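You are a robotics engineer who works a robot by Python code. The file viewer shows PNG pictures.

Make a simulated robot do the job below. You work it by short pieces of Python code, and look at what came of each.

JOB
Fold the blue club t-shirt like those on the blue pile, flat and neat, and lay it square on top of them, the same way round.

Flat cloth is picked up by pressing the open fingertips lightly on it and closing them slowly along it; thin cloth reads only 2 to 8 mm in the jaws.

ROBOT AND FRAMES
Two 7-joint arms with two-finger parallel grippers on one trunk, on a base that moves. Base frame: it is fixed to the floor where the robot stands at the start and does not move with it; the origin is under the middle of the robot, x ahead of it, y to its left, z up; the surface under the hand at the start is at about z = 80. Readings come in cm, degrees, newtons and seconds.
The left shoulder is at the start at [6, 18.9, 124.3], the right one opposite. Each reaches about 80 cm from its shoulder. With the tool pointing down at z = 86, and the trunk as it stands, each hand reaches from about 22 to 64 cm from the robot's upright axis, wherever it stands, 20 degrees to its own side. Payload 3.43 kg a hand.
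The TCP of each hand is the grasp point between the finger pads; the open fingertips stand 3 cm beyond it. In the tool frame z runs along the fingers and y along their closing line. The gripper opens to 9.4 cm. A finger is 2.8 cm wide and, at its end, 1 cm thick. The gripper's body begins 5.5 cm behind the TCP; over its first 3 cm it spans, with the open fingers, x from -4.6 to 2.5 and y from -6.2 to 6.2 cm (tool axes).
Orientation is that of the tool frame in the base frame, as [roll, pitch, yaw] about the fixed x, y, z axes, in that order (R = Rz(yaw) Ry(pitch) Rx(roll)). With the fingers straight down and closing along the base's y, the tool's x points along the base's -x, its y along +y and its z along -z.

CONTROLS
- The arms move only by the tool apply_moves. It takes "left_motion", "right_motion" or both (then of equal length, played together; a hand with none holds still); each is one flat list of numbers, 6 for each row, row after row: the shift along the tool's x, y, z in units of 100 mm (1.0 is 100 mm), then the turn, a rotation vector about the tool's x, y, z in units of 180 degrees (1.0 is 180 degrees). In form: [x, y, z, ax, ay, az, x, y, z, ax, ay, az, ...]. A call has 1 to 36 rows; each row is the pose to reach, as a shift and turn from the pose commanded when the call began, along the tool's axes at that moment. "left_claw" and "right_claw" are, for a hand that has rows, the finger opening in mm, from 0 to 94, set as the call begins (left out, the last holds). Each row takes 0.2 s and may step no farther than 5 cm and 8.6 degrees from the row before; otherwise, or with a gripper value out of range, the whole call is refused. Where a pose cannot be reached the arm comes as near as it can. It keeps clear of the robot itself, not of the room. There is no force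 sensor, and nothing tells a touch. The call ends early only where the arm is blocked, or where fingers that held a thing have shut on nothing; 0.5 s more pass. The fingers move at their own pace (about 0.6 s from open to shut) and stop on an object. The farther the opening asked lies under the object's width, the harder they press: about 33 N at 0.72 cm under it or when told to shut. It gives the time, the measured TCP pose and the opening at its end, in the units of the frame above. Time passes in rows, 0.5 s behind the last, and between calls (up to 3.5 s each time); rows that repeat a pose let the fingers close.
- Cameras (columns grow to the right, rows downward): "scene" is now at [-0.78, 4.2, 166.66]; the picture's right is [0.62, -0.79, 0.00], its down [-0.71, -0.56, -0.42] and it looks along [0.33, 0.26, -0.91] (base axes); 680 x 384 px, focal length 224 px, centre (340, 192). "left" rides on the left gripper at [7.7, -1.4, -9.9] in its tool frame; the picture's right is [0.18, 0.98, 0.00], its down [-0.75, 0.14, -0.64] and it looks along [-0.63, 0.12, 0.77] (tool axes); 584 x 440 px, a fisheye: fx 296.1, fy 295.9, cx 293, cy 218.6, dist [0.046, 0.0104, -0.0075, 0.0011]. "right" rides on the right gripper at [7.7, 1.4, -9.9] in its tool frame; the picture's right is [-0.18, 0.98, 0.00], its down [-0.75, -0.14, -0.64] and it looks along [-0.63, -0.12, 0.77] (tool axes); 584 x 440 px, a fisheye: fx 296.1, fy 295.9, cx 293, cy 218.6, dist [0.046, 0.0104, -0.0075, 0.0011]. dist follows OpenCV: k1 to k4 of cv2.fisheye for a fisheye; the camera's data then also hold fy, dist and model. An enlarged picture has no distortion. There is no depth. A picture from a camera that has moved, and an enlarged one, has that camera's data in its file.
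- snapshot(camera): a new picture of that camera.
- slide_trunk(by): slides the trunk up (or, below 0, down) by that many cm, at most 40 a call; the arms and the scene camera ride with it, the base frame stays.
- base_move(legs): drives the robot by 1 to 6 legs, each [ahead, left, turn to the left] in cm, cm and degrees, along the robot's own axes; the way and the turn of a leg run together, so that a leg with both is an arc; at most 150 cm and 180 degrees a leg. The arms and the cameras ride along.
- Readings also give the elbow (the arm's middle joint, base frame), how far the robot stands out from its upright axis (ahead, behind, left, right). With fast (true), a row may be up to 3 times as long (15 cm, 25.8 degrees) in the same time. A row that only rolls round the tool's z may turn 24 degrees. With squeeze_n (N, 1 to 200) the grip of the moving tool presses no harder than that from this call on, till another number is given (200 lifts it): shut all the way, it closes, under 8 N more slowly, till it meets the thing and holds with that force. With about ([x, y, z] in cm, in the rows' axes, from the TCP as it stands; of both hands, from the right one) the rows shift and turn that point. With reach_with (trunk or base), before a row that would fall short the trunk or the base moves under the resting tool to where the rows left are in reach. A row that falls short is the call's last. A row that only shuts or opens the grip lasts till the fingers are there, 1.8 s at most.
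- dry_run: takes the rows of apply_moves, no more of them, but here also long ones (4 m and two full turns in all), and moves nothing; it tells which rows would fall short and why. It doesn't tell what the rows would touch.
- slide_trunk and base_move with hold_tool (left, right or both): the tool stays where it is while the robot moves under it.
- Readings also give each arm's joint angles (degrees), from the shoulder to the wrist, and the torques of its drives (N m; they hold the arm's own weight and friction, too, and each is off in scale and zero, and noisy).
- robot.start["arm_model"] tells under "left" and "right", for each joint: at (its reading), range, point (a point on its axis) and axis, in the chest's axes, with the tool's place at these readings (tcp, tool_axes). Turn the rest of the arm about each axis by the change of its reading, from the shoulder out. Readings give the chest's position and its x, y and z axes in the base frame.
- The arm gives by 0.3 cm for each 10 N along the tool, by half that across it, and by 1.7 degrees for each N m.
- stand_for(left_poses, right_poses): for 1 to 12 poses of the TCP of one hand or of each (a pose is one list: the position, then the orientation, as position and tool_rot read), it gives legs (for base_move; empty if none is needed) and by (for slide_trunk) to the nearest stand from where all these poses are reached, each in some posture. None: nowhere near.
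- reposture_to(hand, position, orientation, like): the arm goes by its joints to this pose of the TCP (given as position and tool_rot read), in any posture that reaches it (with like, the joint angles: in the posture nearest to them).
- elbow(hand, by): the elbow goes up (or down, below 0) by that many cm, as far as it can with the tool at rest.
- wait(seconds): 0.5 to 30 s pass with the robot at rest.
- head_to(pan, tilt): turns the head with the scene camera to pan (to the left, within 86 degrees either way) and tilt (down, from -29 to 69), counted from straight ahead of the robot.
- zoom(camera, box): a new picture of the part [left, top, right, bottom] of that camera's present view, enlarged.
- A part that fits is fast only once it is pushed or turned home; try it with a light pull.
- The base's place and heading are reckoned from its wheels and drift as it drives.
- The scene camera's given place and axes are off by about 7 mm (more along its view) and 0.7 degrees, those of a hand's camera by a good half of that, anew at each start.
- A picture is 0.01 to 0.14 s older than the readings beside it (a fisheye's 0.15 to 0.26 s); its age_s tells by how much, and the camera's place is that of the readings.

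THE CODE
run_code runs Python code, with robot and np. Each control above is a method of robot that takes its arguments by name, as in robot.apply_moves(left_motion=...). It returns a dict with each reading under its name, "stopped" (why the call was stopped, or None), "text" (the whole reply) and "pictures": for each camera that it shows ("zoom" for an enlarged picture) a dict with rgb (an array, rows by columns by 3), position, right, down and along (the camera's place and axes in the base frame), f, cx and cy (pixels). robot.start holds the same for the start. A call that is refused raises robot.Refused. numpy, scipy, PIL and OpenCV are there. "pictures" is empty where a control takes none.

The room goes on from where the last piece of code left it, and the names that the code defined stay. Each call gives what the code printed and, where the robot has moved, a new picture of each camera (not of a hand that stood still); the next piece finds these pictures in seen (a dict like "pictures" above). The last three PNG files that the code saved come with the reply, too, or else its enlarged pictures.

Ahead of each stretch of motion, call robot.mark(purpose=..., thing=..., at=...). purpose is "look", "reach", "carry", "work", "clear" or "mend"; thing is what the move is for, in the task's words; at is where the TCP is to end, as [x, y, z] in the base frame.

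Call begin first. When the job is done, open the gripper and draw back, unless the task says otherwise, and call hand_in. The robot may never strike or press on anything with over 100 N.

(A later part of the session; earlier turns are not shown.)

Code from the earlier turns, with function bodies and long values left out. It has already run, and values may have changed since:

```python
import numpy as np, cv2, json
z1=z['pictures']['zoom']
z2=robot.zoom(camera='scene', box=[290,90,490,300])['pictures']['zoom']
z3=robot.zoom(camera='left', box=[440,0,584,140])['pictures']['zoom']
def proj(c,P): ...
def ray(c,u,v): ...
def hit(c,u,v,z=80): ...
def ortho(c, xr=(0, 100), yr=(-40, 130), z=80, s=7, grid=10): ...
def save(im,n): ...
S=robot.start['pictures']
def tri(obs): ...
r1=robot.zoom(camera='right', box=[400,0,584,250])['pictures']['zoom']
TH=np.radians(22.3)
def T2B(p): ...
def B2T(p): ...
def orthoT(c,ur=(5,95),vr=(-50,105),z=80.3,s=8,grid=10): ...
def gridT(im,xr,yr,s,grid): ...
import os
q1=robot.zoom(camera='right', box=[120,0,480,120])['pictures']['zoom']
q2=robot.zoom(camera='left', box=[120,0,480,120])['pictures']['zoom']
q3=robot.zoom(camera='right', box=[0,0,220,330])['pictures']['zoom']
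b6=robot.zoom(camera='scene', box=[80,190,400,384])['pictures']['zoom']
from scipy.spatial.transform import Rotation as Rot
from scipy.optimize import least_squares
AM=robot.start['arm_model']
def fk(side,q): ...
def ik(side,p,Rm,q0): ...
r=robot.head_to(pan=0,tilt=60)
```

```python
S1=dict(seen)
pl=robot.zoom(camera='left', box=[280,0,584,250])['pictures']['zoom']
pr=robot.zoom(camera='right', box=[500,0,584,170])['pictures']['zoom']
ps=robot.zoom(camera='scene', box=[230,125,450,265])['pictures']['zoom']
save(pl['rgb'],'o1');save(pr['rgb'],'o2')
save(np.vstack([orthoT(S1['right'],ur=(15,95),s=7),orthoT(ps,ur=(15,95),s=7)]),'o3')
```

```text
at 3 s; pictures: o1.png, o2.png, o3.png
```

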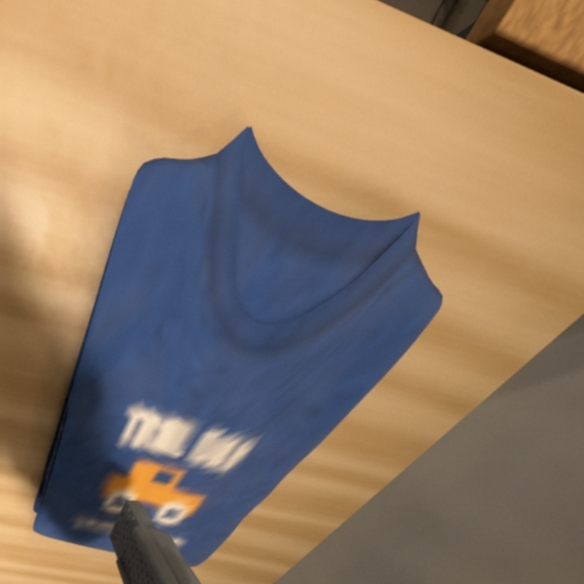

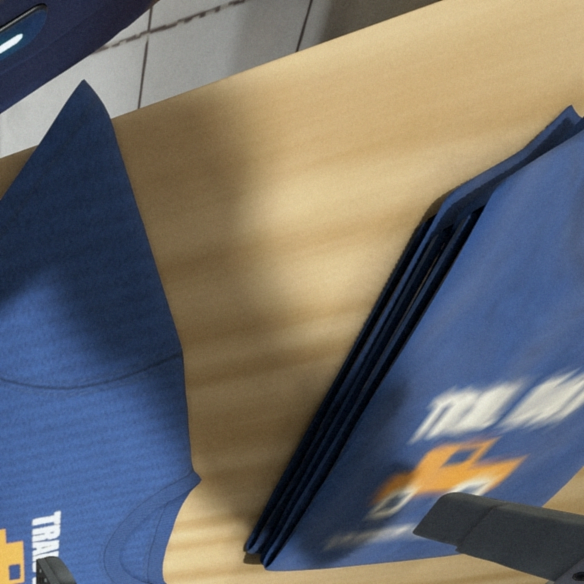

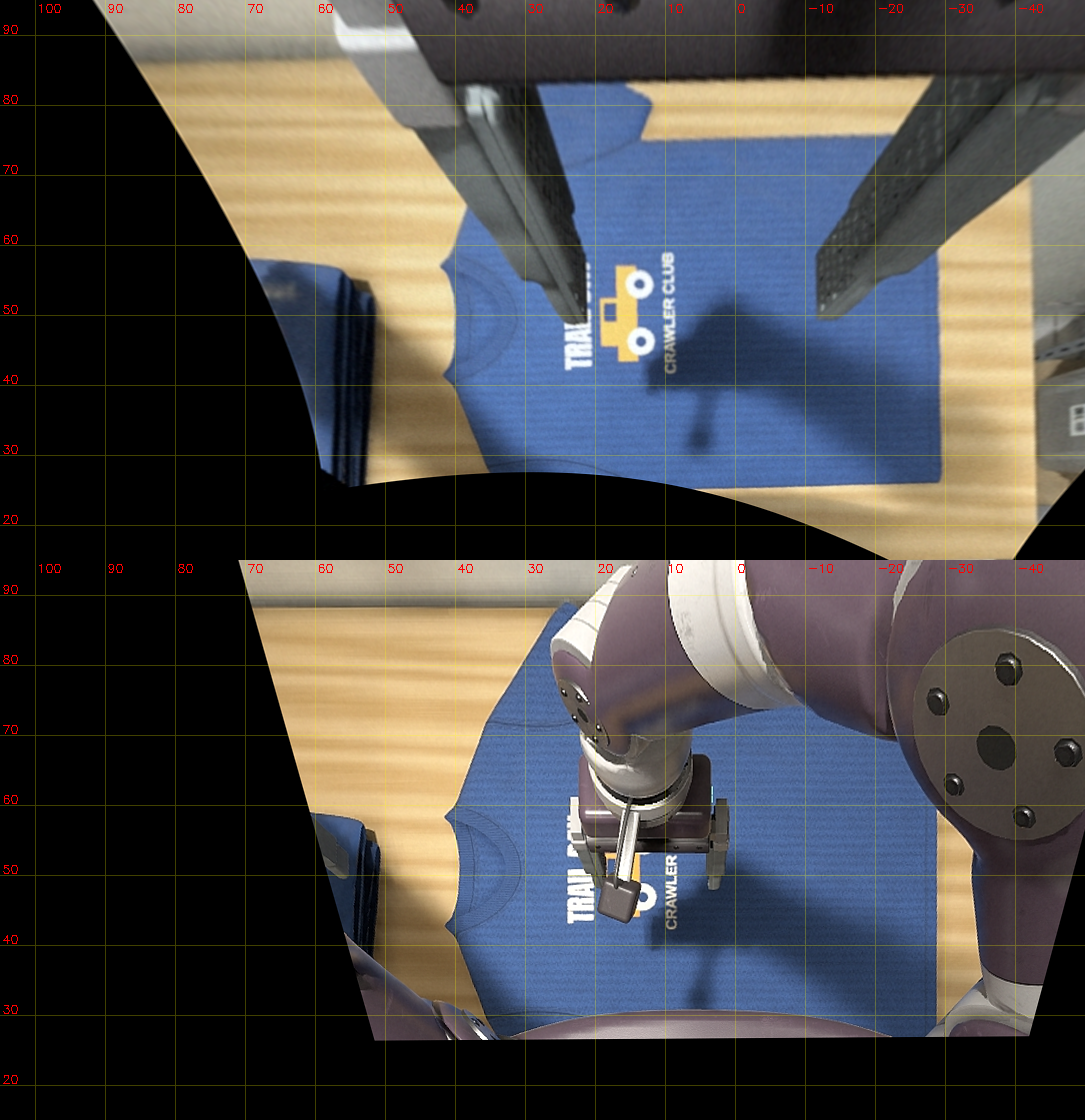

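```python
for n,a,b in [('c1',(213,293),(419,212)),('c2',(336,349),(249,127)),('shl',(180,246),(442,297)),('shr',(397,317),(140,167)),('farleft',(331,49),(206,563))]:
    p,e=tri([(z1,*a),(pl,*b)]);print(n,B2T(p).round(1),e)
p,e=tri([(z3,172,545),(pr,266,569)]);print('farright',B2T(p).round(1),e)
print([B2T(hit(pl,35,530,z)).round(1) for z in (82,83,84)])
RT=Rot.from_euler('z',TH).as_matrix()
R0=np.diag([-1.,1,-1])
def ori(psi=0,tu=0,tv=0):
    # table frame; psi about vertical; tu>0: fingers point toward +u; tv>0: fingers point toward +v
    return Rot.from_euler('y',-tu,degrees=True).as_matrix()@Rot.from_euler('x',tv,degrees=True).as_matrix()@Rot.from_euler('z',psi,degrees=True).as_matrix()@R0
def meas(r,s):
    return B2T(np.array(r[s+'_position'])),RT.T@Rot.from_euler('xyz',r[s+'_tool_rot'],degrees=True).as_matrix()
CMD={s:meas(r,s) for s in ('left','right')}
LAST=r
def rows(s,poses,c=None):
    p0,Q0=c or CMD[s];out=[]
    for p,Q in poses:
        out+=list(Q0.T@(np.array(p)-p0)/10)+list(Rot.from_matrix(Q0.T@Q).as_rotvec()/np.pi)
    return [float(x) for x in out]
def steps(s,poses):
    prev=CMD[s];a=b=0
    for p,Q in poses:
        a=max(a,np.linalg.norm(p-prev[0]));b=max(b,np.degrees(Rot.from_matrix(prev[1].T@Q).magnitude()));prev=(p,Q)
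    return round(a,2),round(b,2)
def dry(L=None,R=None):
    kw={}
    if L: kw['left_motion']=rows('left',L);print('L',len(L),steps('left',L))
    if R: kw['right_motion']=rows('right',R);print('R',len(R),steps('right',R))
    t=robot.dry_run(**kw);print(t['text']);return t
def report(r):
    for s in ('left','right'):
        p,Q=meas(r,s)
        print(s,p.round(2),'err',(p-CMD[s][0]).round(2),np.degrees(Rot.from_matrix(Q@CMD[s][1].T).as_rotvec()).round(1),'w',r[s+'_gripper_width'],'q',r[s+'_joint angles'],'tq',r[s+'_joint torques'])
    print('stopped',r['stopped'],'t',r['time'],'chest',B2T(np.array(r['chest position'])).round(2),r['robot x, y, heading'])
def go(L=None,R=None,lc=None,rc=None,**kw):
    global LAST
    if L:
        kw['left_motion']=rows('left',L)
        if lc is not None: kw['left_claw']=lc
    if R:
        kw['right_motion']=rows('right',R)
        if rc is not None: kw['right_claw']=rc
    r=robot.apply_moves(**kw)
    if L: CMD['left']=(np.array(L[-1][0],float),L[-1][1])
    if R: CMD['right']=(np.array(R[-1][0],float),R[-1][1])
    LAST=r;report(r)
    if r['stopped']: print(r['text'])
    return r
def ease(n):
    t=np.arange(1,n+1)/n
    return 0.5*t+0.5*(t*t*(3-2*t))
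def line(a,b,n,bump=(0,0,0)):
    rv=Rot.from_matrix(b[1]@a[1].T).as_rotvec()
    return [(a[0]+(np.array(b[0])-a[0])*t+np.array(bump)*4*t*(1-t),Rot.from_rotvec(rv*t).as_matrix()@a[1]) for t in ease(n)]
def P(u,v,z,psi=0,tu=0,tv=0): return (np.array([u,v,z],float),ori(psi,tu,tv))
print(CMD)
L=line(CMD['left'],P(64.6,34.5,88,-90),15);R=line(CMD['right'],P(64.6,-25.8,88,90),15)
dry(L+[P(64.6,34.5,83,-90),P(67,34.5,84,-90)],R+[P(64.6,-25.8,83,90),P(67,-25.8,84,90)]);
```

```text
c1 [21.6 71.5 86.5] [array([0.3, 0.2]), array([0.6, 0. ])]
c2 [19.9 58.8 83. ] [array([-8.8, -0.6]), array([-16.4,   7.8])]
shl [25.  76.1 88.3] [array([2.8, 2. ]), array([5.3, 1.6])]
shr [24.  52.  86.6] [array([-9.1,  1.2]), array([-15.3,  11.3])]
farleft [50.9 71.7 91.2] [array([-7.6, 10.3]), array([-8.4,  9.7])]
farright [53.1 50.7 85.6] [array([ 1.4, -1.5]), array([-1.1,  0.8])]
[array([54.9, 51.9, 82. ]), array([54.2, 51.8, 83. ]), array([53.5, 51.7, 84. ])]
{'left': (array([ 40.24111825,  49.65388809, 103.33      ]), array([[-0.99993908, -0.00356367, -0.0104471 ],
       [-0.00349046,  0.99996928, -0.00701777],
       [ 0.01047178, -0.00698088, -0.9999208 ]])), 'right': (array([ 35.09039093,   9.39758289, 113.56      ]), array([[-0.99991166, -0.01226222, -0.00512876],
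       [-0.01221683,  0.99988674, -0.00878985],
       [ 0.00523596, -0.00872642, -0.99994822]]))}
L 17 (np.float64(5.0), np.float64(7.51))
R 17 (np.float64(5.0), np.float64(7.44))
every row is in reach
at 3 s; pictures: scene
```

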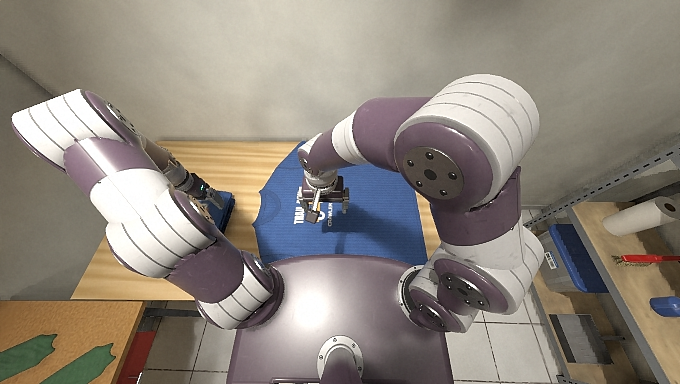

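```python
robot.mark(purpose='reach',thing='blue club t-shirt',at=list(T2B([64.4,34.5,83.3])))
L=line(CMD['left'],P(64.4,34.5,89,-90),15,(0,0,2));R=line(CMD['right'],P(64.4,-25.8,89,90),15,(0,0,2))
r=go(L,R,72,72)
```

```text
left [64.34 34.44 89.1 ] err [-0.06 -0.06  0.1 ] [-0.   0.1  0.2] w 7.2 q [11.8, 73.1, 10.9, 52.8, 0.0, 43.2, -102.0] tq [-0.1, -18.18, -9.98, -3.84, 0.0, 0.13, 0.09]
right [ 64.35 -25.89  89.03] err [-0.05 -0.09  0.03] [-0.1 -0.   0. ] w 7.2 q [13.1, 73.8, 9.1, 54.6, -0.1, 42.4, -102.6] tq [-0.14, -17.57, -9.54, -4.51, -0.04, 0.07, -0.15]
stopped None t 7.6 chest [  7.31   4.52 124.29] [4.23, 6.62, 22.6]
at 8 s; pictures: scene, right, left
```

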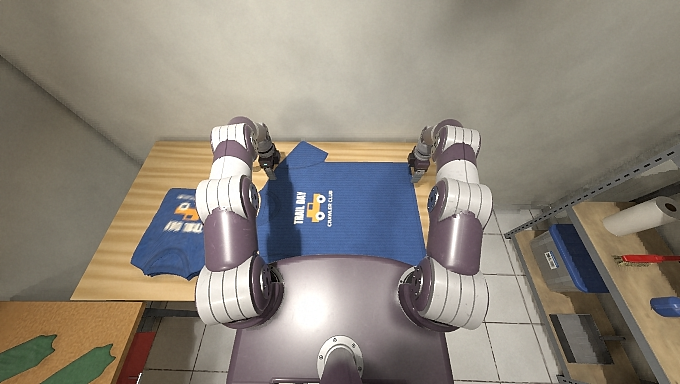

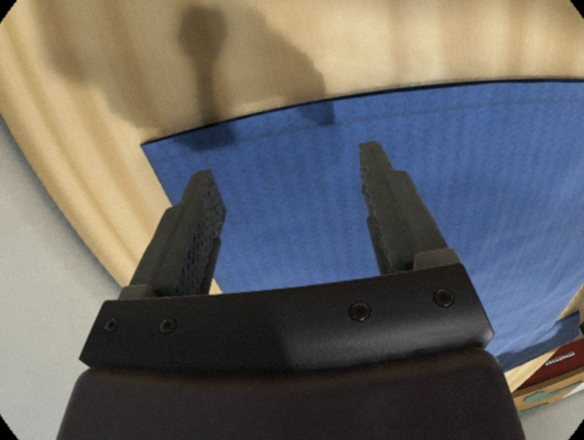

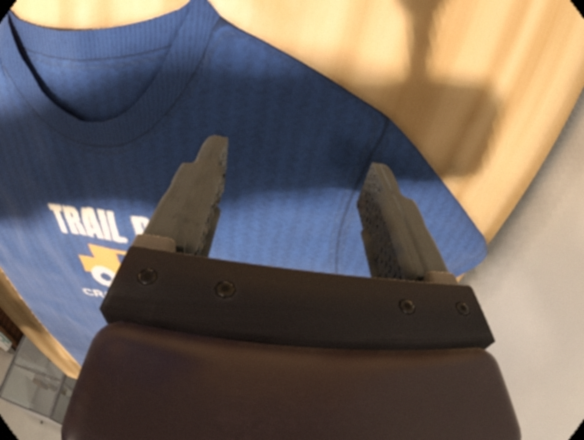

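```python
S2=dict(seen)
ps2=robot.zoom(camera='scene', box=[230,125,450,265])['pictures']['zoom']
pp2=robot.zoom(camera='scene', box=[115,175,225,290])['pictures']['zoom']
zl2=robot.zoom(camera='left', box=[0,0,300,260])['pictures']['zoom']
zr2=robot.zoom(camera='right', box=[100,60,260,220])['pictures']['zoom']
save(np.hstack([orthoT(S2['left'],ur=(35,92),vr=(5,50),s=12,grid=5),orthoT(S2['right'],ur=(35,92),vr=(-45,0),s=12,grid=5)]),'o1')
save(orthoT(ps2,ur=(25,92),vr=(-45,55),s=12,grid=5),'o2')
save(pp2['rgb'],'o3')
```

```text
at 8 s; pictures: o1.png, o2.png, o3.png
```

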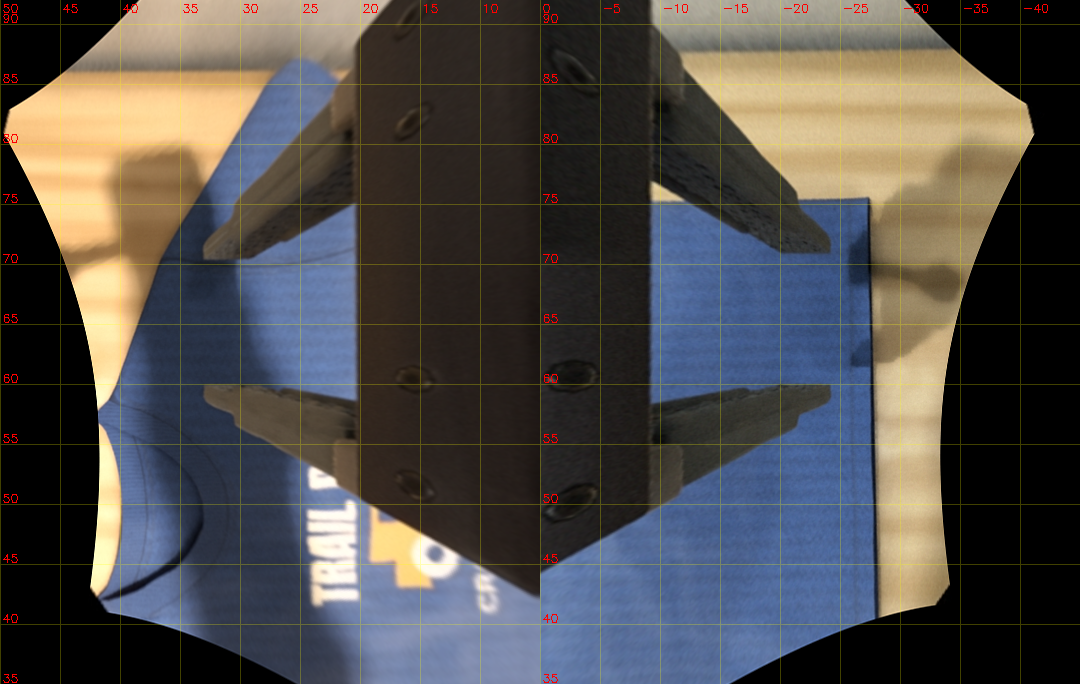

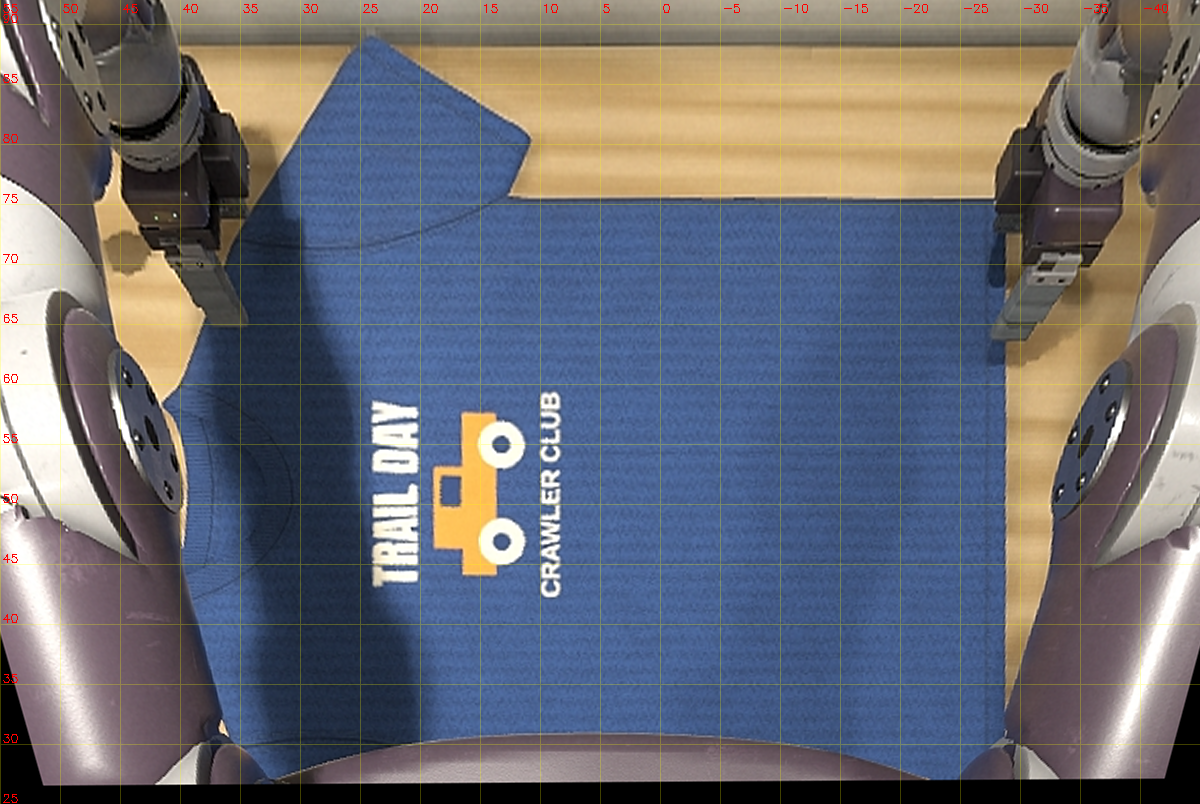

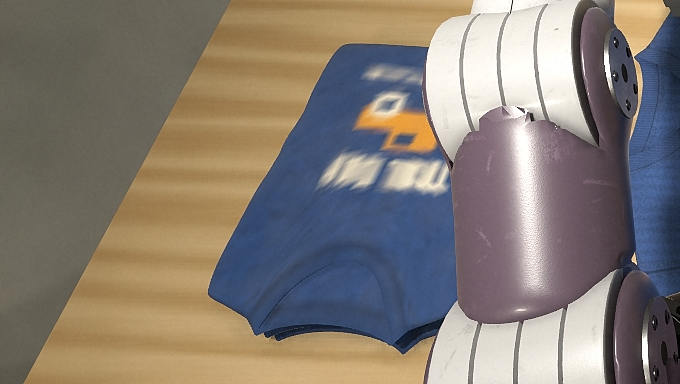

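```python
def chroma(im):
    f=cv2.GaussianBlur(im.astype(np.float32),(0,0),1.0)+4
    return np.log(f[...,2]/f[...,0])
views={'sA':(z2,'scene',0),'sB':(ps2,'scene',1),'rA1':(r1,'right',0),'rA2':(q1,'right',0),'rA':(S['right'],'right',0),'rB':(S1['right'],'right',1),'rB2':(pr,'right',1),'rC':(S2['right'],'right',1),
 'lA':(S['left'],'left',0),'lA2':(q2,'left',0),'lB':(S1['left'],'left',1),'lC':(S2['left'],'left',1),'lC2':(zl2,'left',1),'sB1':(ps,'scene',1)}
feat={'wheelF':(54.9,13.2,'sB'),'wheelN':(46.9,13.2,'sB'),'armpitF':(75.5,12.6,'sB'),'slvF1':(80.5,10.8,'sB'),'colF':(58.3,41.4,'sB1'),'colN':(42.7,41.4,'sB1'),
 'hemN':(25.8,-28.7,'sA'),'hemF':(75.5,-27.5,'rC'),'armpitN':(24.8,12.3,'rA1'),'slvN1':(20.3,10.5,'rA1'),'win':(51.6,17.4,'sB'),'shF':(70.4,36.6,'lC')}
sc_=20
def patch(c,u,v,h): return orthoT(c,ur=(u-h,u+h),vr=(v-h,v+h),s=sc_,grid=0)
OBS=[];tiles=[]
for fn,(u,v,ref) in feat.items():
    h=1.9 if fn.startswith('w') else 2.0
    t=patch(views[ref][0],u,v,h);tc=chroma(t);row=[cv2.resize(t,(70,70))]
    for vn,(c,cam,ep) in views.items():
        b=patch(c,u,v,h+2.4);m=cv2.matchTemplate(chroma(b),tc,cv2.TM_CCOEFF_NORMED)
        _,mx,_,(j,i)=cv2.minMaxLoc(m);uu=u+2.4-i/sc_;vv=v+2.4-j/sc_
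        pt=patch(c,uu,vv,h)
        ok=mx>(0.8 if fn.startswith('w') else 0.93) and (pt.sum(2)==0).mean()<0.01 and 0<i<m.shape[0]-1 and 0<j<m.shape[1]-1
        tl=cv2.resize(pt,(70,70))
        if ok: OBS.append((fn,vn,uu,vv));cv2.circle(tl,(35,35),2,(255,0,0),-1)
        else: tl=tl//4
        row.append(tl)
    tiles.append(np.hstack(row))
save(np.vstack(tiles),'o1')
for fn in feat: print(fn,[(o[1],round(o[2],1),round(o[3],1)) for o in OBS if o[0]==fn])
```

```text
wheelF [('sA', 55.0, 13.2), ('sB', 54.9, 13.2), ('rA1', 54.3, 14.0), ('rA2', 54.3, 14.0), ('rA', 54.2, 13.9), ('rB', 54.3, 13.7), ('lB', 53.5, 13.5)]
wheelN [('sA', 47.0, 13.2), ('sB', 46.9, 13.2), ('rA1', 46.2, 13.8), ('rA2', 46.2, 13.8), ('rA', 46.1, 13.7), ('rB', 46.3, 13.4), ('lA', 45.8, 13.8), ('lA2', 45.8, 13.8), ('lB', 45.6, 13.6)]
armpitF [('sA', 75.5, 12.7), ('sB', 75.5, 12.6), ('rA1', 74.9, 13.8), ('rA2', 74.9, 13.8), ('rA', 74.7, 13.8), ('rB', 75.0, 13.7), ('lB', 73.3, 14.1)]
slvF1 [('sA', 80.6, 10.9), ('sB', 80.5, 10.8), ('rA1', 80.1, 12.3), ('rA2', 80.1, 12.2), ('rA', 80.0, 12.3), ('rB', 80.2, 11.9), ('lB', 78.9, 12.0)]
colF [('rA1', 56.8, 42.2), ('rB', 57.0, 42.0), ('lA', 56.7, 41.8), ('lA2', 56.7, 41.9), ('lB', 56.4, 41.9), ('lC2', 57.3, 42.1), ('sB1', 58.3, 41.4)]
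colN [('rA1', 41.2, 41.8), ('rB', 41.4, 41.6), ('rB2', 41.5, 41.8), ('lA2', 41.5, 41.8), ('lB', 41.1, 41.8), ('lC2', 41.9, 41.9), ('sB1', 42.7, 41.4)]
hemN [('sA', 25.8, -28.7), ('rA2', 25.9, -29.2), ('rA', 25.9, -29.1), ('rB', 26.1, -29.4)]
hemF [('rC', 75.5, -27.5), ('lA', 74.0, -27.5)]
armpitN [('rA1', 24.8, 12.3), ('rA2', 24.8, 12.2)]
slvN1 [('rA1', 20.3, 10.5), ('rA2', 20.3, 10.5)]
win [('sA', 51.7, 17.4), ('sB', 51.6, 17.4), ('rA1', 50.9, 18.1), ('rA2', 50.9, 18.2), ('rA', 50.8, 18.1), ('rB', 51.0, 17.8), ('lA', 50.3, 17.9), ('lA2', 50.4, 17.9), ('lB', 50.2, 17.6)]
shF [('sB', 72.1, 35.3), ('rA1', 70.5, 36.6), ('rA', 70.8, 36.4), ('lA', 71.1, 35.5), ('lA2', 71.4, 35.5), ('lB', 68.1, 37.1), ('lC', 70.4, 36.6), ('sB1', 71.6, 35.6)]
at 8 s; pictures: o1.png
```

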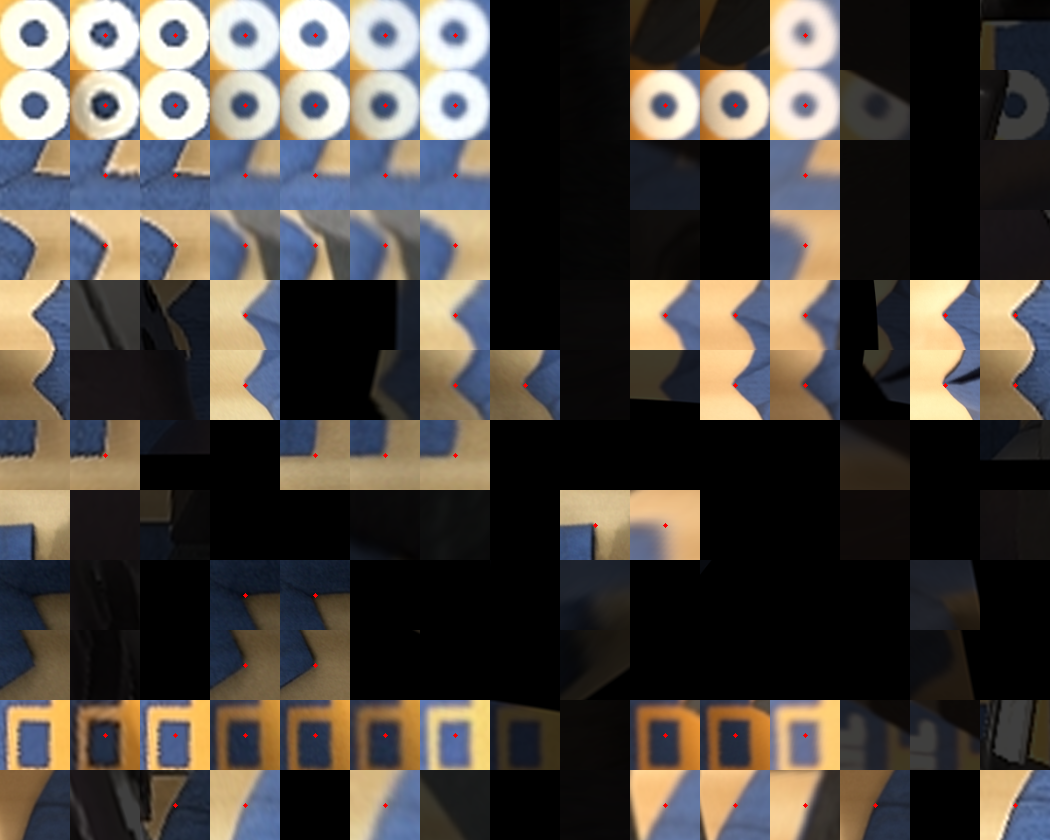

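```python
fl=robot.zoom(camera='left', box=[185,115,415,235])['pictures']['zoom']
fr=robot.zoom(camera='right', box=[175,120,405,240])['pictures']['zoom']
def up(c,k=2): return cv2.resize(c['rgb'],None,fx=k,fy=k,interpolation=cv2.INTER_CUBIC)
def gam(im,g=0.6): return (255*(im/255.)**g).astype(np.uint8)
def toolpts(r,s,pts):
    Q=Rot.from_euler('xyz',r[s+'_tool_rot'],degrees=True).as_matrix()
    return np.array(r[s+'_position'])+np.array(pts)@Q.T
for c,s,n in ((fl,'left','o1'),(fr,'right','o2')):
    im=gam(up(c))
    for p in proj(c,toolpts(LAST,s,[[x,y,3] for x in (-1.0,0,1.0) for y in (-4.6,-3.6,3.6,4.6)])):
        cv2.circle(im,tuple(int(round(2*a+.5)) for a in p),2,(255,0,0),-1)
    save(im[200:900],n)
fs=robot.zoom(camera='scene', box=[250,140,430,200])['pictures']['zoom']
im=gam(up(fs))
for s in ('left','right'):
    for p in proj(fs,toolpts(LAST,s,[[x,y,3] for x in (-1.0,0,1.0) for y in (-4.6,4.6)])):
        cv2.circle(im,tuple(int(round(2*a+.5)) for a in p),2,(255,0,0),-1)
save(im,'o3')
```

```text
at 8 s; pictures: o1.png, o2.png, o3.png
```

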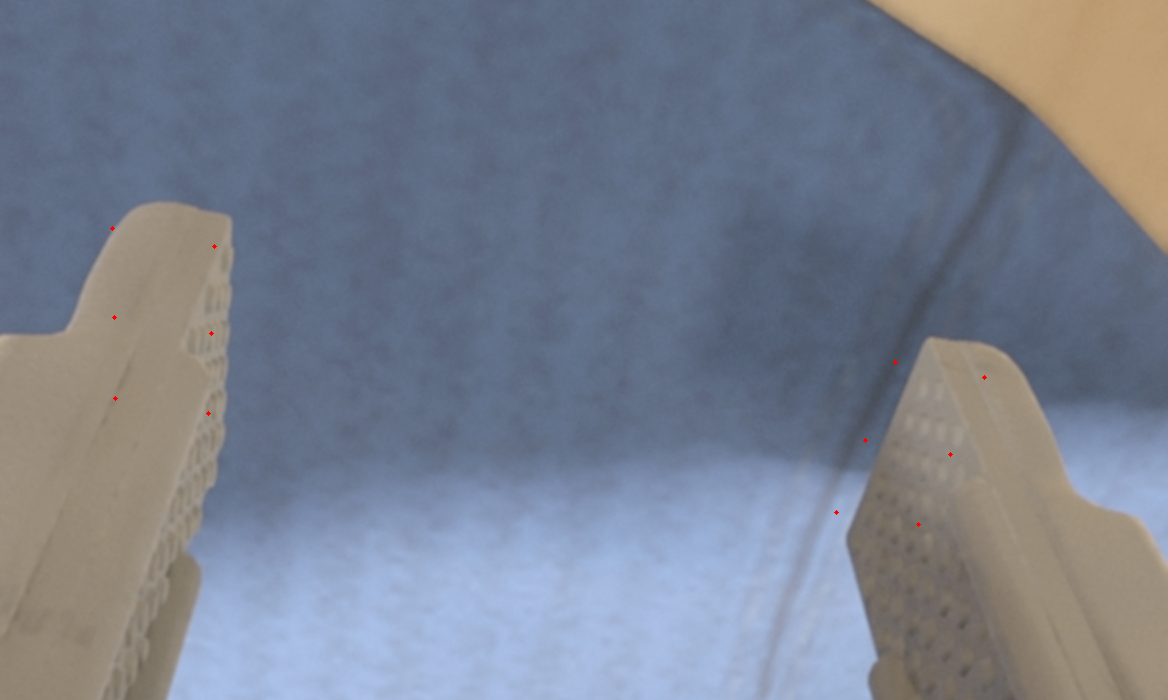

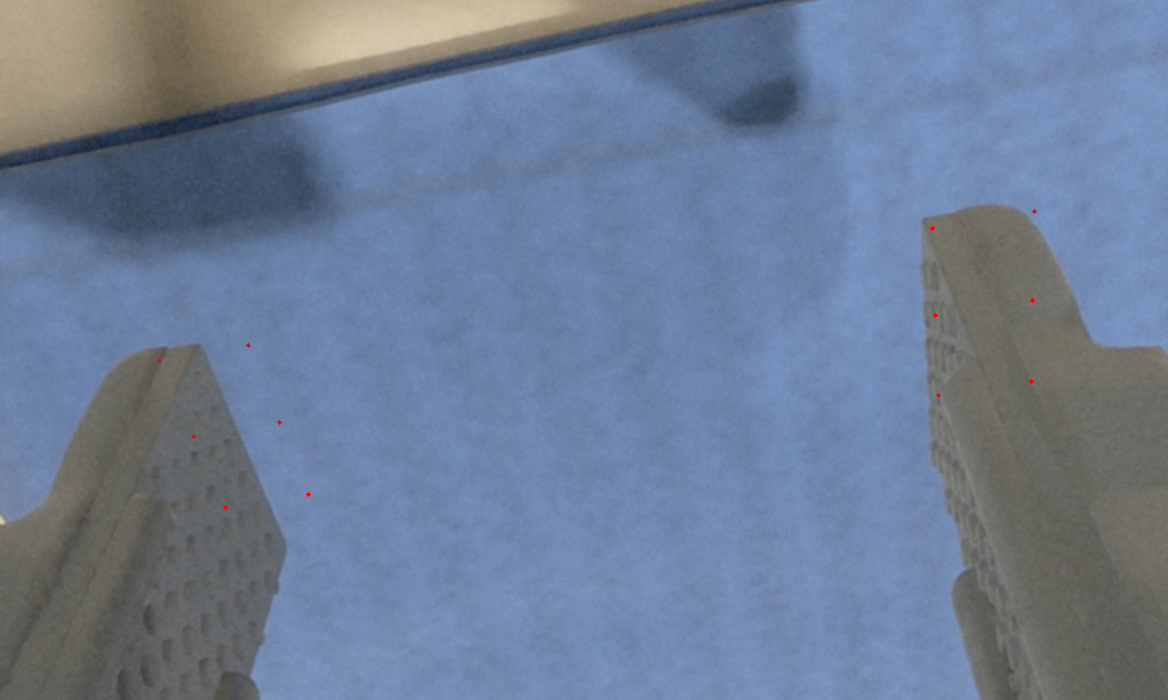

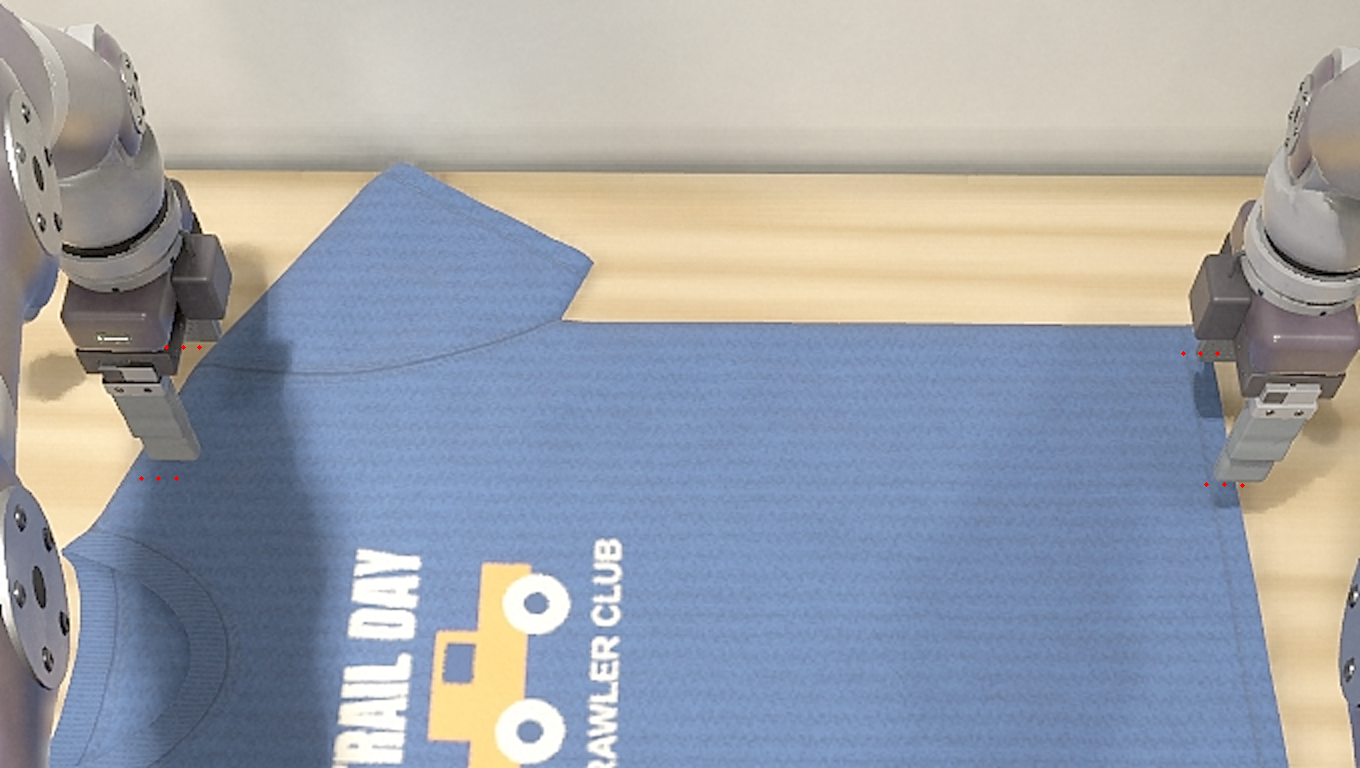

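```python
def corr(c,x):
    M=np.array([c['right'],c['down'],c['along']]).T
    M2=M@Rot.from_rotvec(np.radians(x[3:6])).as_matrix()
    d=dict(c);d['position']=c['position']+M@x[:3];d['right'],d['down'],d['along']=M2.T
    return d
good=[o for o in OBS if o[0]!='shF' and not(o[0]=='hemF' and o[1]=='lA') and o[1] not in('rA2x',)]
fn_=sorted(set(o[0] for o in good))
pix=[(fn,vn,proj(views[vn][0],T2B([u,v,80.3]))) for fn,vn,u,v in good]
# hem far corner from the scene zoom: edge lines
r_hover=LAST
tips=[(fl,'left',[1.4,-3.6,3],(231,416)),(fl,'left',[1.4,3.6,3],(931,538)),(fl,'left',[-1.4,3.6,3],(848,740)),
      (fr,'right',[1.4,3.6,3],(923,419)),(fr,'right',[1.4,-3.6,3],(201,545)),(fr,'right',[-1.4,-3.6,3],(286,746))]
stips=[('left',[0,-4.35,2.9],(175,461)),('right',[0,4.35,2.9],(1238,481))]
ci={'scene':0,'left':6,'right':12}
poseid={'rA1':0,'rA2':0,'rA':0,'rB':0,'rB2':0,'rC':1,'lA':2,'lA2':2,'lB':2,'lC':3,'lC2':3}
def unpack(x): return x[:18],x[18:21],x[21],x[22:34].reshape(4,3),x[34:].reshape(-1,2)
def res(x):
    cam,odo,zc,arm,pts=unpack(x);o=[]
    for fn,vn,px in pix:
        c,cn,ep=views[vn];p=np.r_[pts[fn_.index(fn)],zc];p=T2B(p)
        if ep==0: p=Rot.from_euler('z',odo[2],degrees=True).apply(p)+np.r_[odo[:2],0]
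        if vn in poseid: p=p-arm[poseid[vn]]
        cc=corr(c,cam[ci[cn]:ci[cn]+6]);d=np.linalg.norm(p-cc['position'])
        o+=list((proj(cc,p)-px)/c['f']*d/0.15)
    for c,s,t,px in tips:
        cc=corr(c,cam[ci[s]:ci[s]+6]);o+=list((proj(cc,toolpts(r_hover,s,t))-(np.array(px)-.5)/2)/c['f']*15/0.06)
    for s,t,px in stips:
        cc=corr(fs,cam[:6]);o+=list((proj(cc,toolpts(r_hover,s,t)+arm[3 if s=='left' else 1])-(np.array(px)-.5)/2)/fs['f']*100/0.15)
    # hem edge point in scene zoom lies at same v as hem corners (straight hem)
    cc=corr(fs,cam[:6]);h=B2T(hit(cc,(1240-.5)/2,(520-.5)/2,zc));a=pts[fn_.index('hemN')];b=pts[fn_.index('hemF')]
    o.append((h[1]-np.interp(h[0],[a[0],b[0]],[a[1],b[1]]))/0.2)
    h=B2T(hit(cc,(1190-.5)/2,(326-.5)/2,zc));o.append((h[0]-b[0])/0.2)
    o+=list(cam/np.array([.5]*3+[.5]*3+[.25]*3+[.3]*3+[.25]*3+[.3]*3))+list(odo/[.3,.3,.3])+[(zc-80.4)/.5]+list(arm.ravel()/.25)
    return np.array(o)
x0=np.r_[np.zeros(21),80.3,np.zeros(12),np.array([feat[f][:2] for f in fn_]).ravel()]
sol=least_squares(res,x0,loss='soft_l1');cam,odo,zc,arm,pts=unpack(sol.x)
print('rms',np.sqrt((sol.fun**2).mean()),'\ncam',cam.reshape(3,6).round(2),'odo',odo.round(2),'z',round(zc,2),'\narm',B2T(arm).round(2))
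for f,p in zip(fn_,pts): print(f,p.round(2))
CAL={k:cam[i:i+6] for k,i in ci.items()}
def C(c,n): return corr(c,CAL[n])
```

```text
rms 0.5967722691201018 
cam [[-0.13  0.04 -0.03 -0.34 -0.3  -0.83]
 [-0.22 -0.15  0.04 -0.31  0.09 -0.14]
 [ 0.23 -0.31  0.43  0.21 -0.17  0.46]] odo [ 0.03  0.16 -0.05] z 80.21 
arm [[ 0.02 -0.04  0.04]
 [-0.09 -0.01  0.01]
 [ 0.28  0.24  0.04]
 [-0.23 -0.14 -0.05]]
armpitF [74.45 13.52]
armpitN [24.9  12.34]
colF [56.95 41.89]
colN [41.56 41.69]
hemF [ 74.94 -27.7 ]
hemN [ 25.73 -28.6 ]
slvF1 [79.59 11.84]
slvN1 [20.42 10.61]
wheelF [54.11 13.78]
wheelN [46.11 13.63]
win [50.7  17.92]
at 8 s; pictures: none, as the robot has not moved
```

```python
for z in (83,84,85,86):
    a=[B2T(hit(C(pl,'left'),*p,z))[:2] for p in [(419,212),(249,127),(442,297),(140,167),(206,563),(35,530)]]
    b=[B2T(hit(C(z1,'scene'),*p,z))[:2] for p in [(213,293),(336,349),(180,246),(397,317),(331,49)]]
    c_=[B2T(hit(C(pp2,'scene'),*p,z))[:2] for p in [(256,335),(404,353),(208,291),(342,45)]]
    print(z,'left',np.round(a,1).tolist(),np.linalg.norm(a[0]-a[1]).round(2),np.linalg.norm(a[2]-a[3]).round(2))
    print('   scene',np.round(b,1).tolist(),np.linalg.norm(b[0]-b[1]).round(2),np.linalg.norm(b[2]-b[3]).round(2),np.round(c_,1).tolist())
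print(tri([(C(z3,'left'),172,545),(C(pr,'right'),266,569),(C(pl,'left'),35,530)]))
print(B2T(tri([(C(z3,'left'),172,545),(C(pr,'right'),266,569),(C(pl,'left'),35,530)])[0]))
save(np.hstack([orthoT(C(c,n),ur=(15,65),vr=(45,85),z=84.5,s=11,grid=5) for c,n in ((pl,'left'),(z1,'scene'),(pr,'right'))]),'o1')
```

```text
83 left [[20.3, 74.1], [19.6, 59.4], [23.5, 81.1], [22.4, 53.1], [55.4, 80.2], [54.3, 51.6]] 14.77 28.07
   scene [[20.8, 74.4], [18.7, 57.9], [25.0, 81.4], [24.1, 53.2], [56.1, 79.1]] 16.71 28.18 [[20.6, 74.2], [19.1, 57.8], [25.0, 81.5], [56.4, 79.2]]
84 left [[20.7, 73.3], [20.1, 59.0], [23.8, 80.0], [22.7, 52.9], [54.6, 79.1], [53.6, 51.5]] 14.28 27.14
   scene [[20.6, 73.6], [18.5, 57.2], [24.7, 80.5], [23.8, 52.7], [55.5, 78.2]] 16.51 27.84 [[20.4, 73.4], [19.0, 57.2], [24.8, 80.6], [55.8, 78.3]]
85 left [[21.1, 72.4], [20.5, 58.6], [24.1, 78.9], [23.1, 52.7], [53.9, 78.1], [52.8, 51.4]] 13.79 26.21
   scene [[20.4, 72.8], [18.3, 56.6], [24.4, 79.6], [23.5, 52.1], [54.8, 77.4]] 16.31 27.5 [[20.3, 72.6], [18.9, 56.6], [24.6, 79.7], [55.2, 77.4]]
86 left [[21.5, 71.5], [20.9, 58.2], [24.4, 77.8], [23.4, 52.5], [53.1, 77.0], [52.1, 51.3]] 13.31 25.29
   scene [[20.1, 71.9], [18.1, 55.9], [24.1, 78.6], [23.3, 51.5], [54.2, 76.5]] 16.11 27.17 [[20.2, 71.7], [18.8, 55.9], [24.4, 78.8], [54.6, 76.5]]
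(array([30.11458575, 67.99860432, 84.26538739]), [array([ 2.6, -1.5]), array([-1.9, -1.1]), array([-0.4,  1.7])])
[53.66479665 51.4858045  84.26538739]
at 8 s; pictures: o1.png
```

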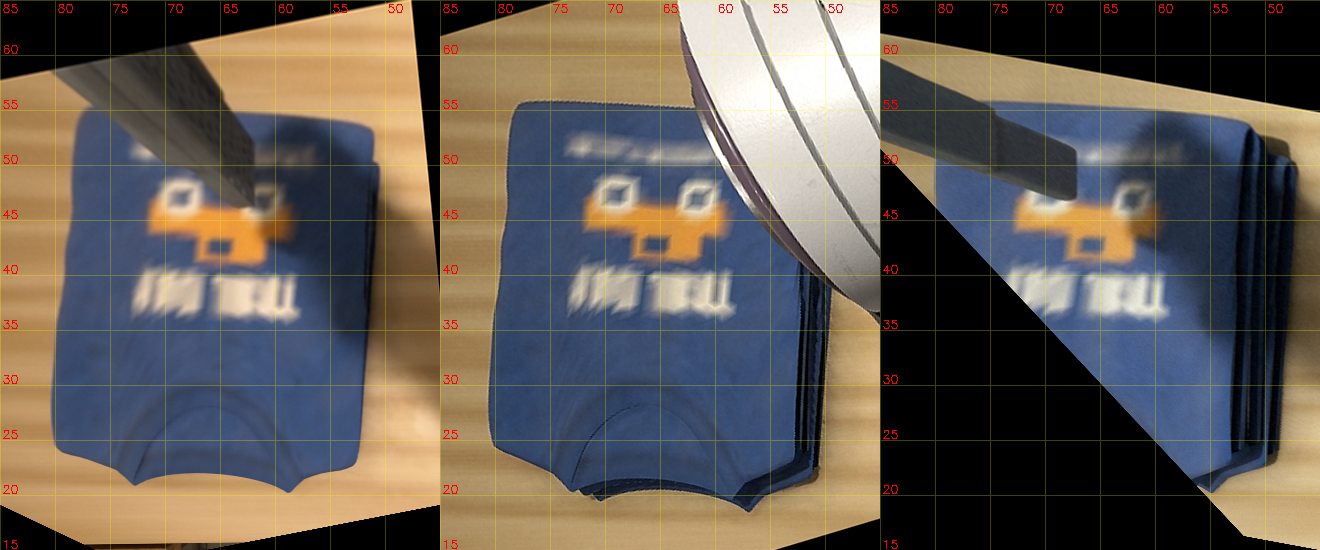

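```python
robot.mark(purpose='reach',thing='blue club t-shirt',at=list(T2B([63.5,34.8,83.1])))
gL=P(63.5,34.8,83.15,-90.9);gR=P(64.3,-24.8,83.15,89.1)
r=go(line(CMD['left'],gL,6),line(CMD['right'],gR,6))
```

```text
left [63.41 34.76 83.29] err [-0.09 -0.04  0.14] [-0.1  0.   0.1] w 7.2 q [12.4, 81.8, 10.7, 47.3, 0.2, 40.0, -103.7] tq [-0.13, -18.52, -9.61, -3.36, -0.01, 0.08, 0.08]
right [ 64.3  -24.83  83.2 ] err [-0.   -0.03  0.05] [-0.1 -0.1 -0.2] w 7.2 q [11.9, 84.1, 7.9, 46.8, -0.1, 40.9, -100.5] tq [-0.45, -17.55, -9.18, -4.4, -0.05, 0.1, -0.16]
stopped None t 9.4 chest [  7.31   4.52 124.29] [4.23, 6.62, 22.6]
at 9 s; pictures: scene, right, left
```

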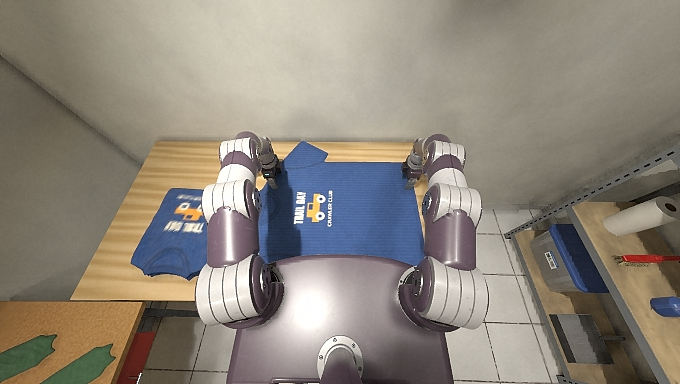

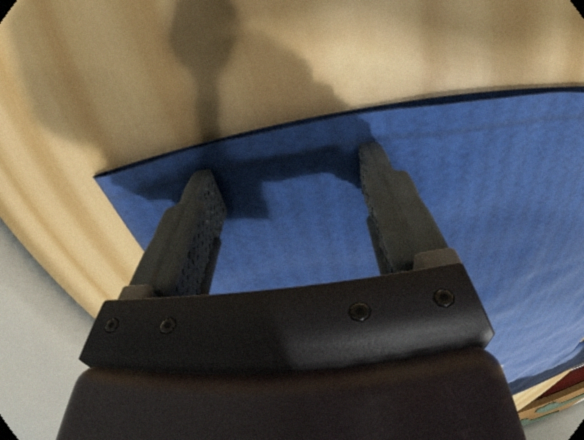

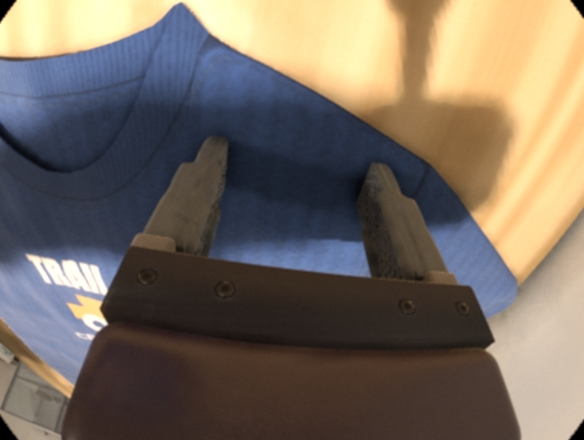

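```python
S3=dict(seen)
fl3=robot.zoom(camera='left', box=[185,115,415,235])['pictures']['zoom']
fr3=robot.zoom(camera='right', box=[175,120,405,240])['pictures']['zoom']
save(np.vstack([gam(up(fl3))[250:750],gam(up(fr3))[250:750]]),'o1')
# height of cloth by parallax hover -> now
def flow_h(c0,c1,n,ur,vr):
    best=[]
    for z in np.arange(79.2,81.3,.1):
        a=orthoT(C(c0,n),ur,vr,z=z,s=25,grid=0);b=orthoT(C(c1,n),ur,vr,z=z,s=25,grid=0)
        a=chroma(a);b=chroma(b)
        best.append((np.corrcoef(a.ravel(),b.ravel())[0,1],z))
    return sorted(best)[-3:]
print(flow_h(S2['left'],S3['left'],'left',(52,60),(39,41.7)))
print(flow_h(S2['left'],S3['left'],'left',(71,78),(34.8,38)))
print(flow_h(S2['right'],S3['right'],'right',(73,77),(-30,-26.5)))
```

```text
[(np.float64(0.9888247592680027), np.float64(79.39999999999999)), (np.float64(0.9889535914977442), np.float64(79.3)), (np.float64(0.9889695502201968), np.float64(79.2))]
[(np.float64(0.9734004798859646), np.float64(79.39999999999999)), (np.float64(0.9765389852362995), np.float64(79.3)), (np.float64(0.9794184311520163), np.float64(79.2))]
[(np.float64(0.9956676538018795), np.float64(79.69999999999997)), (np.float64(0.9958451466193274), np.float64(79.49999999999999)), (np.float64(0.9962496126607762), np.float64(79.59999999999998))]
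at 9 s; pictures: o1.png
```

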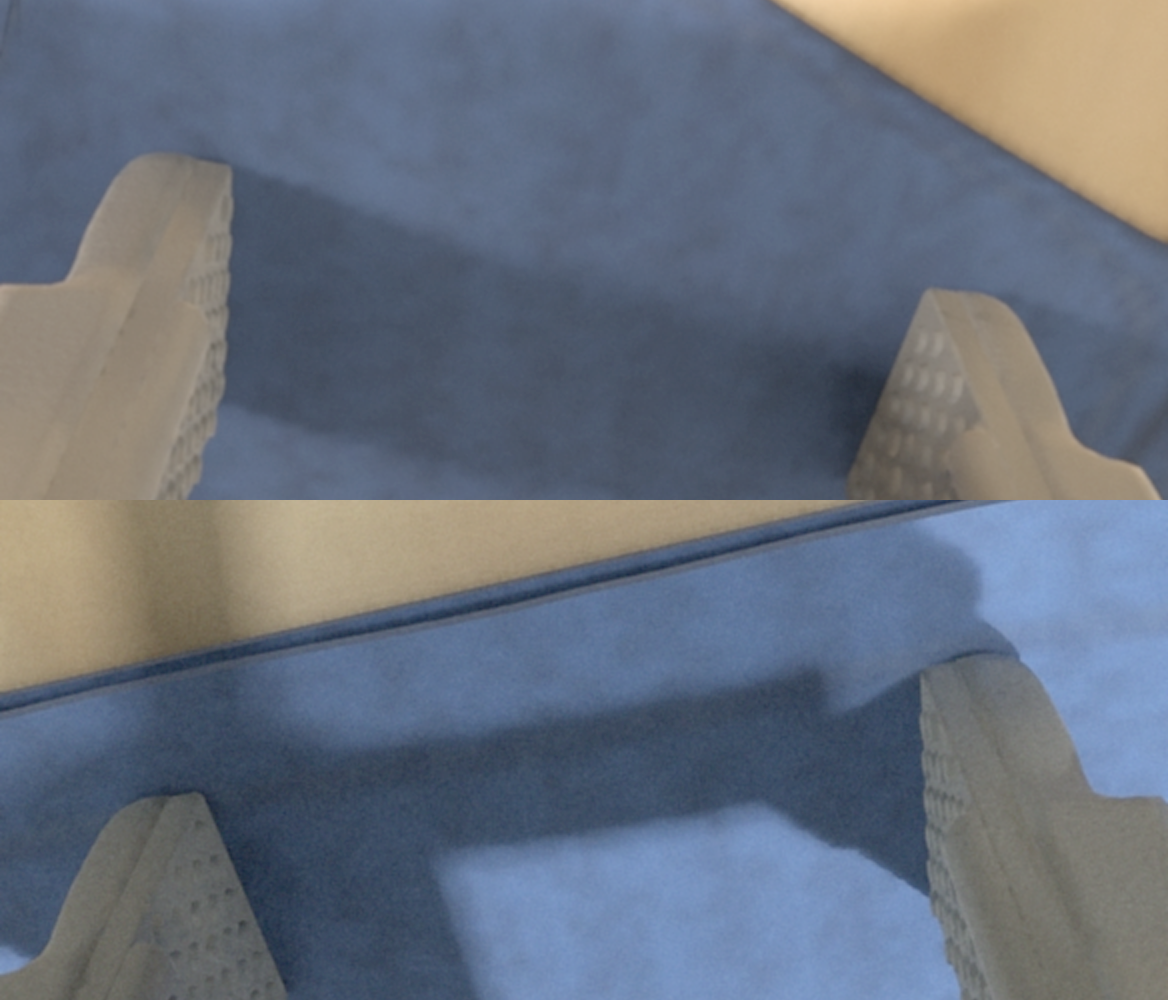

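```python
def shift(p,du=0,dv=0,dz=0): return (p[0]+np.array([du,dv,dz]),p[1])
r=go([shift(CMD['left'],dz=-.35)],[shift(CMD['right'],dz=-.3)])
```

```text
left [63.43 34.75 83.1 ] err [-0.07 -0.05  0.3 ] [-0.1  0.   0.1] w 7.2 q [12.4, 82.5, 10.5, 46.7, 0.2, 40.2, -103.7] tq [-0.05, -16.99, -8.97, -2.92, -0.1, 0.05, 0.13]
right [ 64.32 -24.82  83.08] err [ 0.02 -0.02  0.23] [-0.1 -0.1 -0.1] w 7.2 q [11.9, 84.7, 7.6, 46.2, -0.1, 41.2, -100.5] tq [-0.3, -15.14, -8.2, -3.81, -0.11, 0.02, -0.09]
stopped None t 9.7 chest [  7.26   4.53 124.31] [4.23, 6.62, 22.6]
at 10 s; pictures: scene
```

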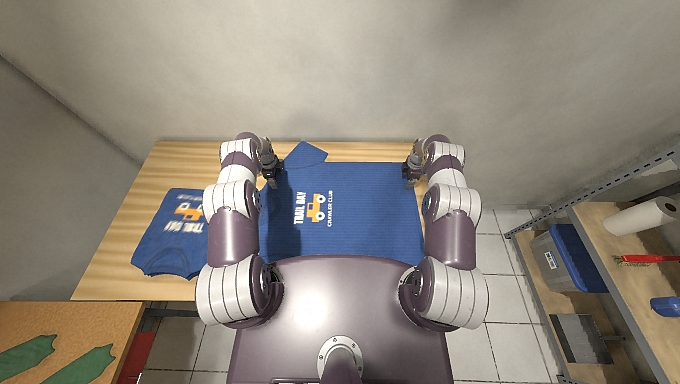

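```python
robot.mark(purpose='work',thing='blue club t-shirt',at=list(T2B(CMD['left'][0])))
r=go([CMD['left']],[CMD['right']],0,0,squeeze_n=30)
sl=robot.snapshot(camera='left')['pictures']['left'];sr=robot.snapshot(camera='right')['pictures']['right']
save(gam(np.hstack([sl['rgb'],sr['rgb']]),.75),'o1')
zz=robot.zoom(camera='scene', box=[230,125,450,265])['pictures']['zoom'];save(up(zz),'o2')
```

```text
left [63.41 34.7  83.04] err [-0.09 -0.1   0.24] [0.2 0.1 0. ] w 0.46 q [12.2, 82.8, 10.3, 46.3, -0.3, 40.5, -103.1] tq [-0.14, -15.89, -8.01, -2.73, -0.07, 0.03, 0.04]
right [ 64.29 -24.81  83.07] err [-0.01 -0.01  0.22] [-0.1 -0.2 -0.2] w 0.44 q [11.9, 84.6, 7.7, 46.2, -0.1, 41.1, -100.4] tq [-0.29, -14.77, -8.28, -4.03, -0.16, -0.08, -0.08]
stopped None t 12.1 chest [  7.2    4.54 124.29] [4.23, 6.62, 22.6]
at 13 s; pictures: scene, right, left, o1.png, o2.png
```

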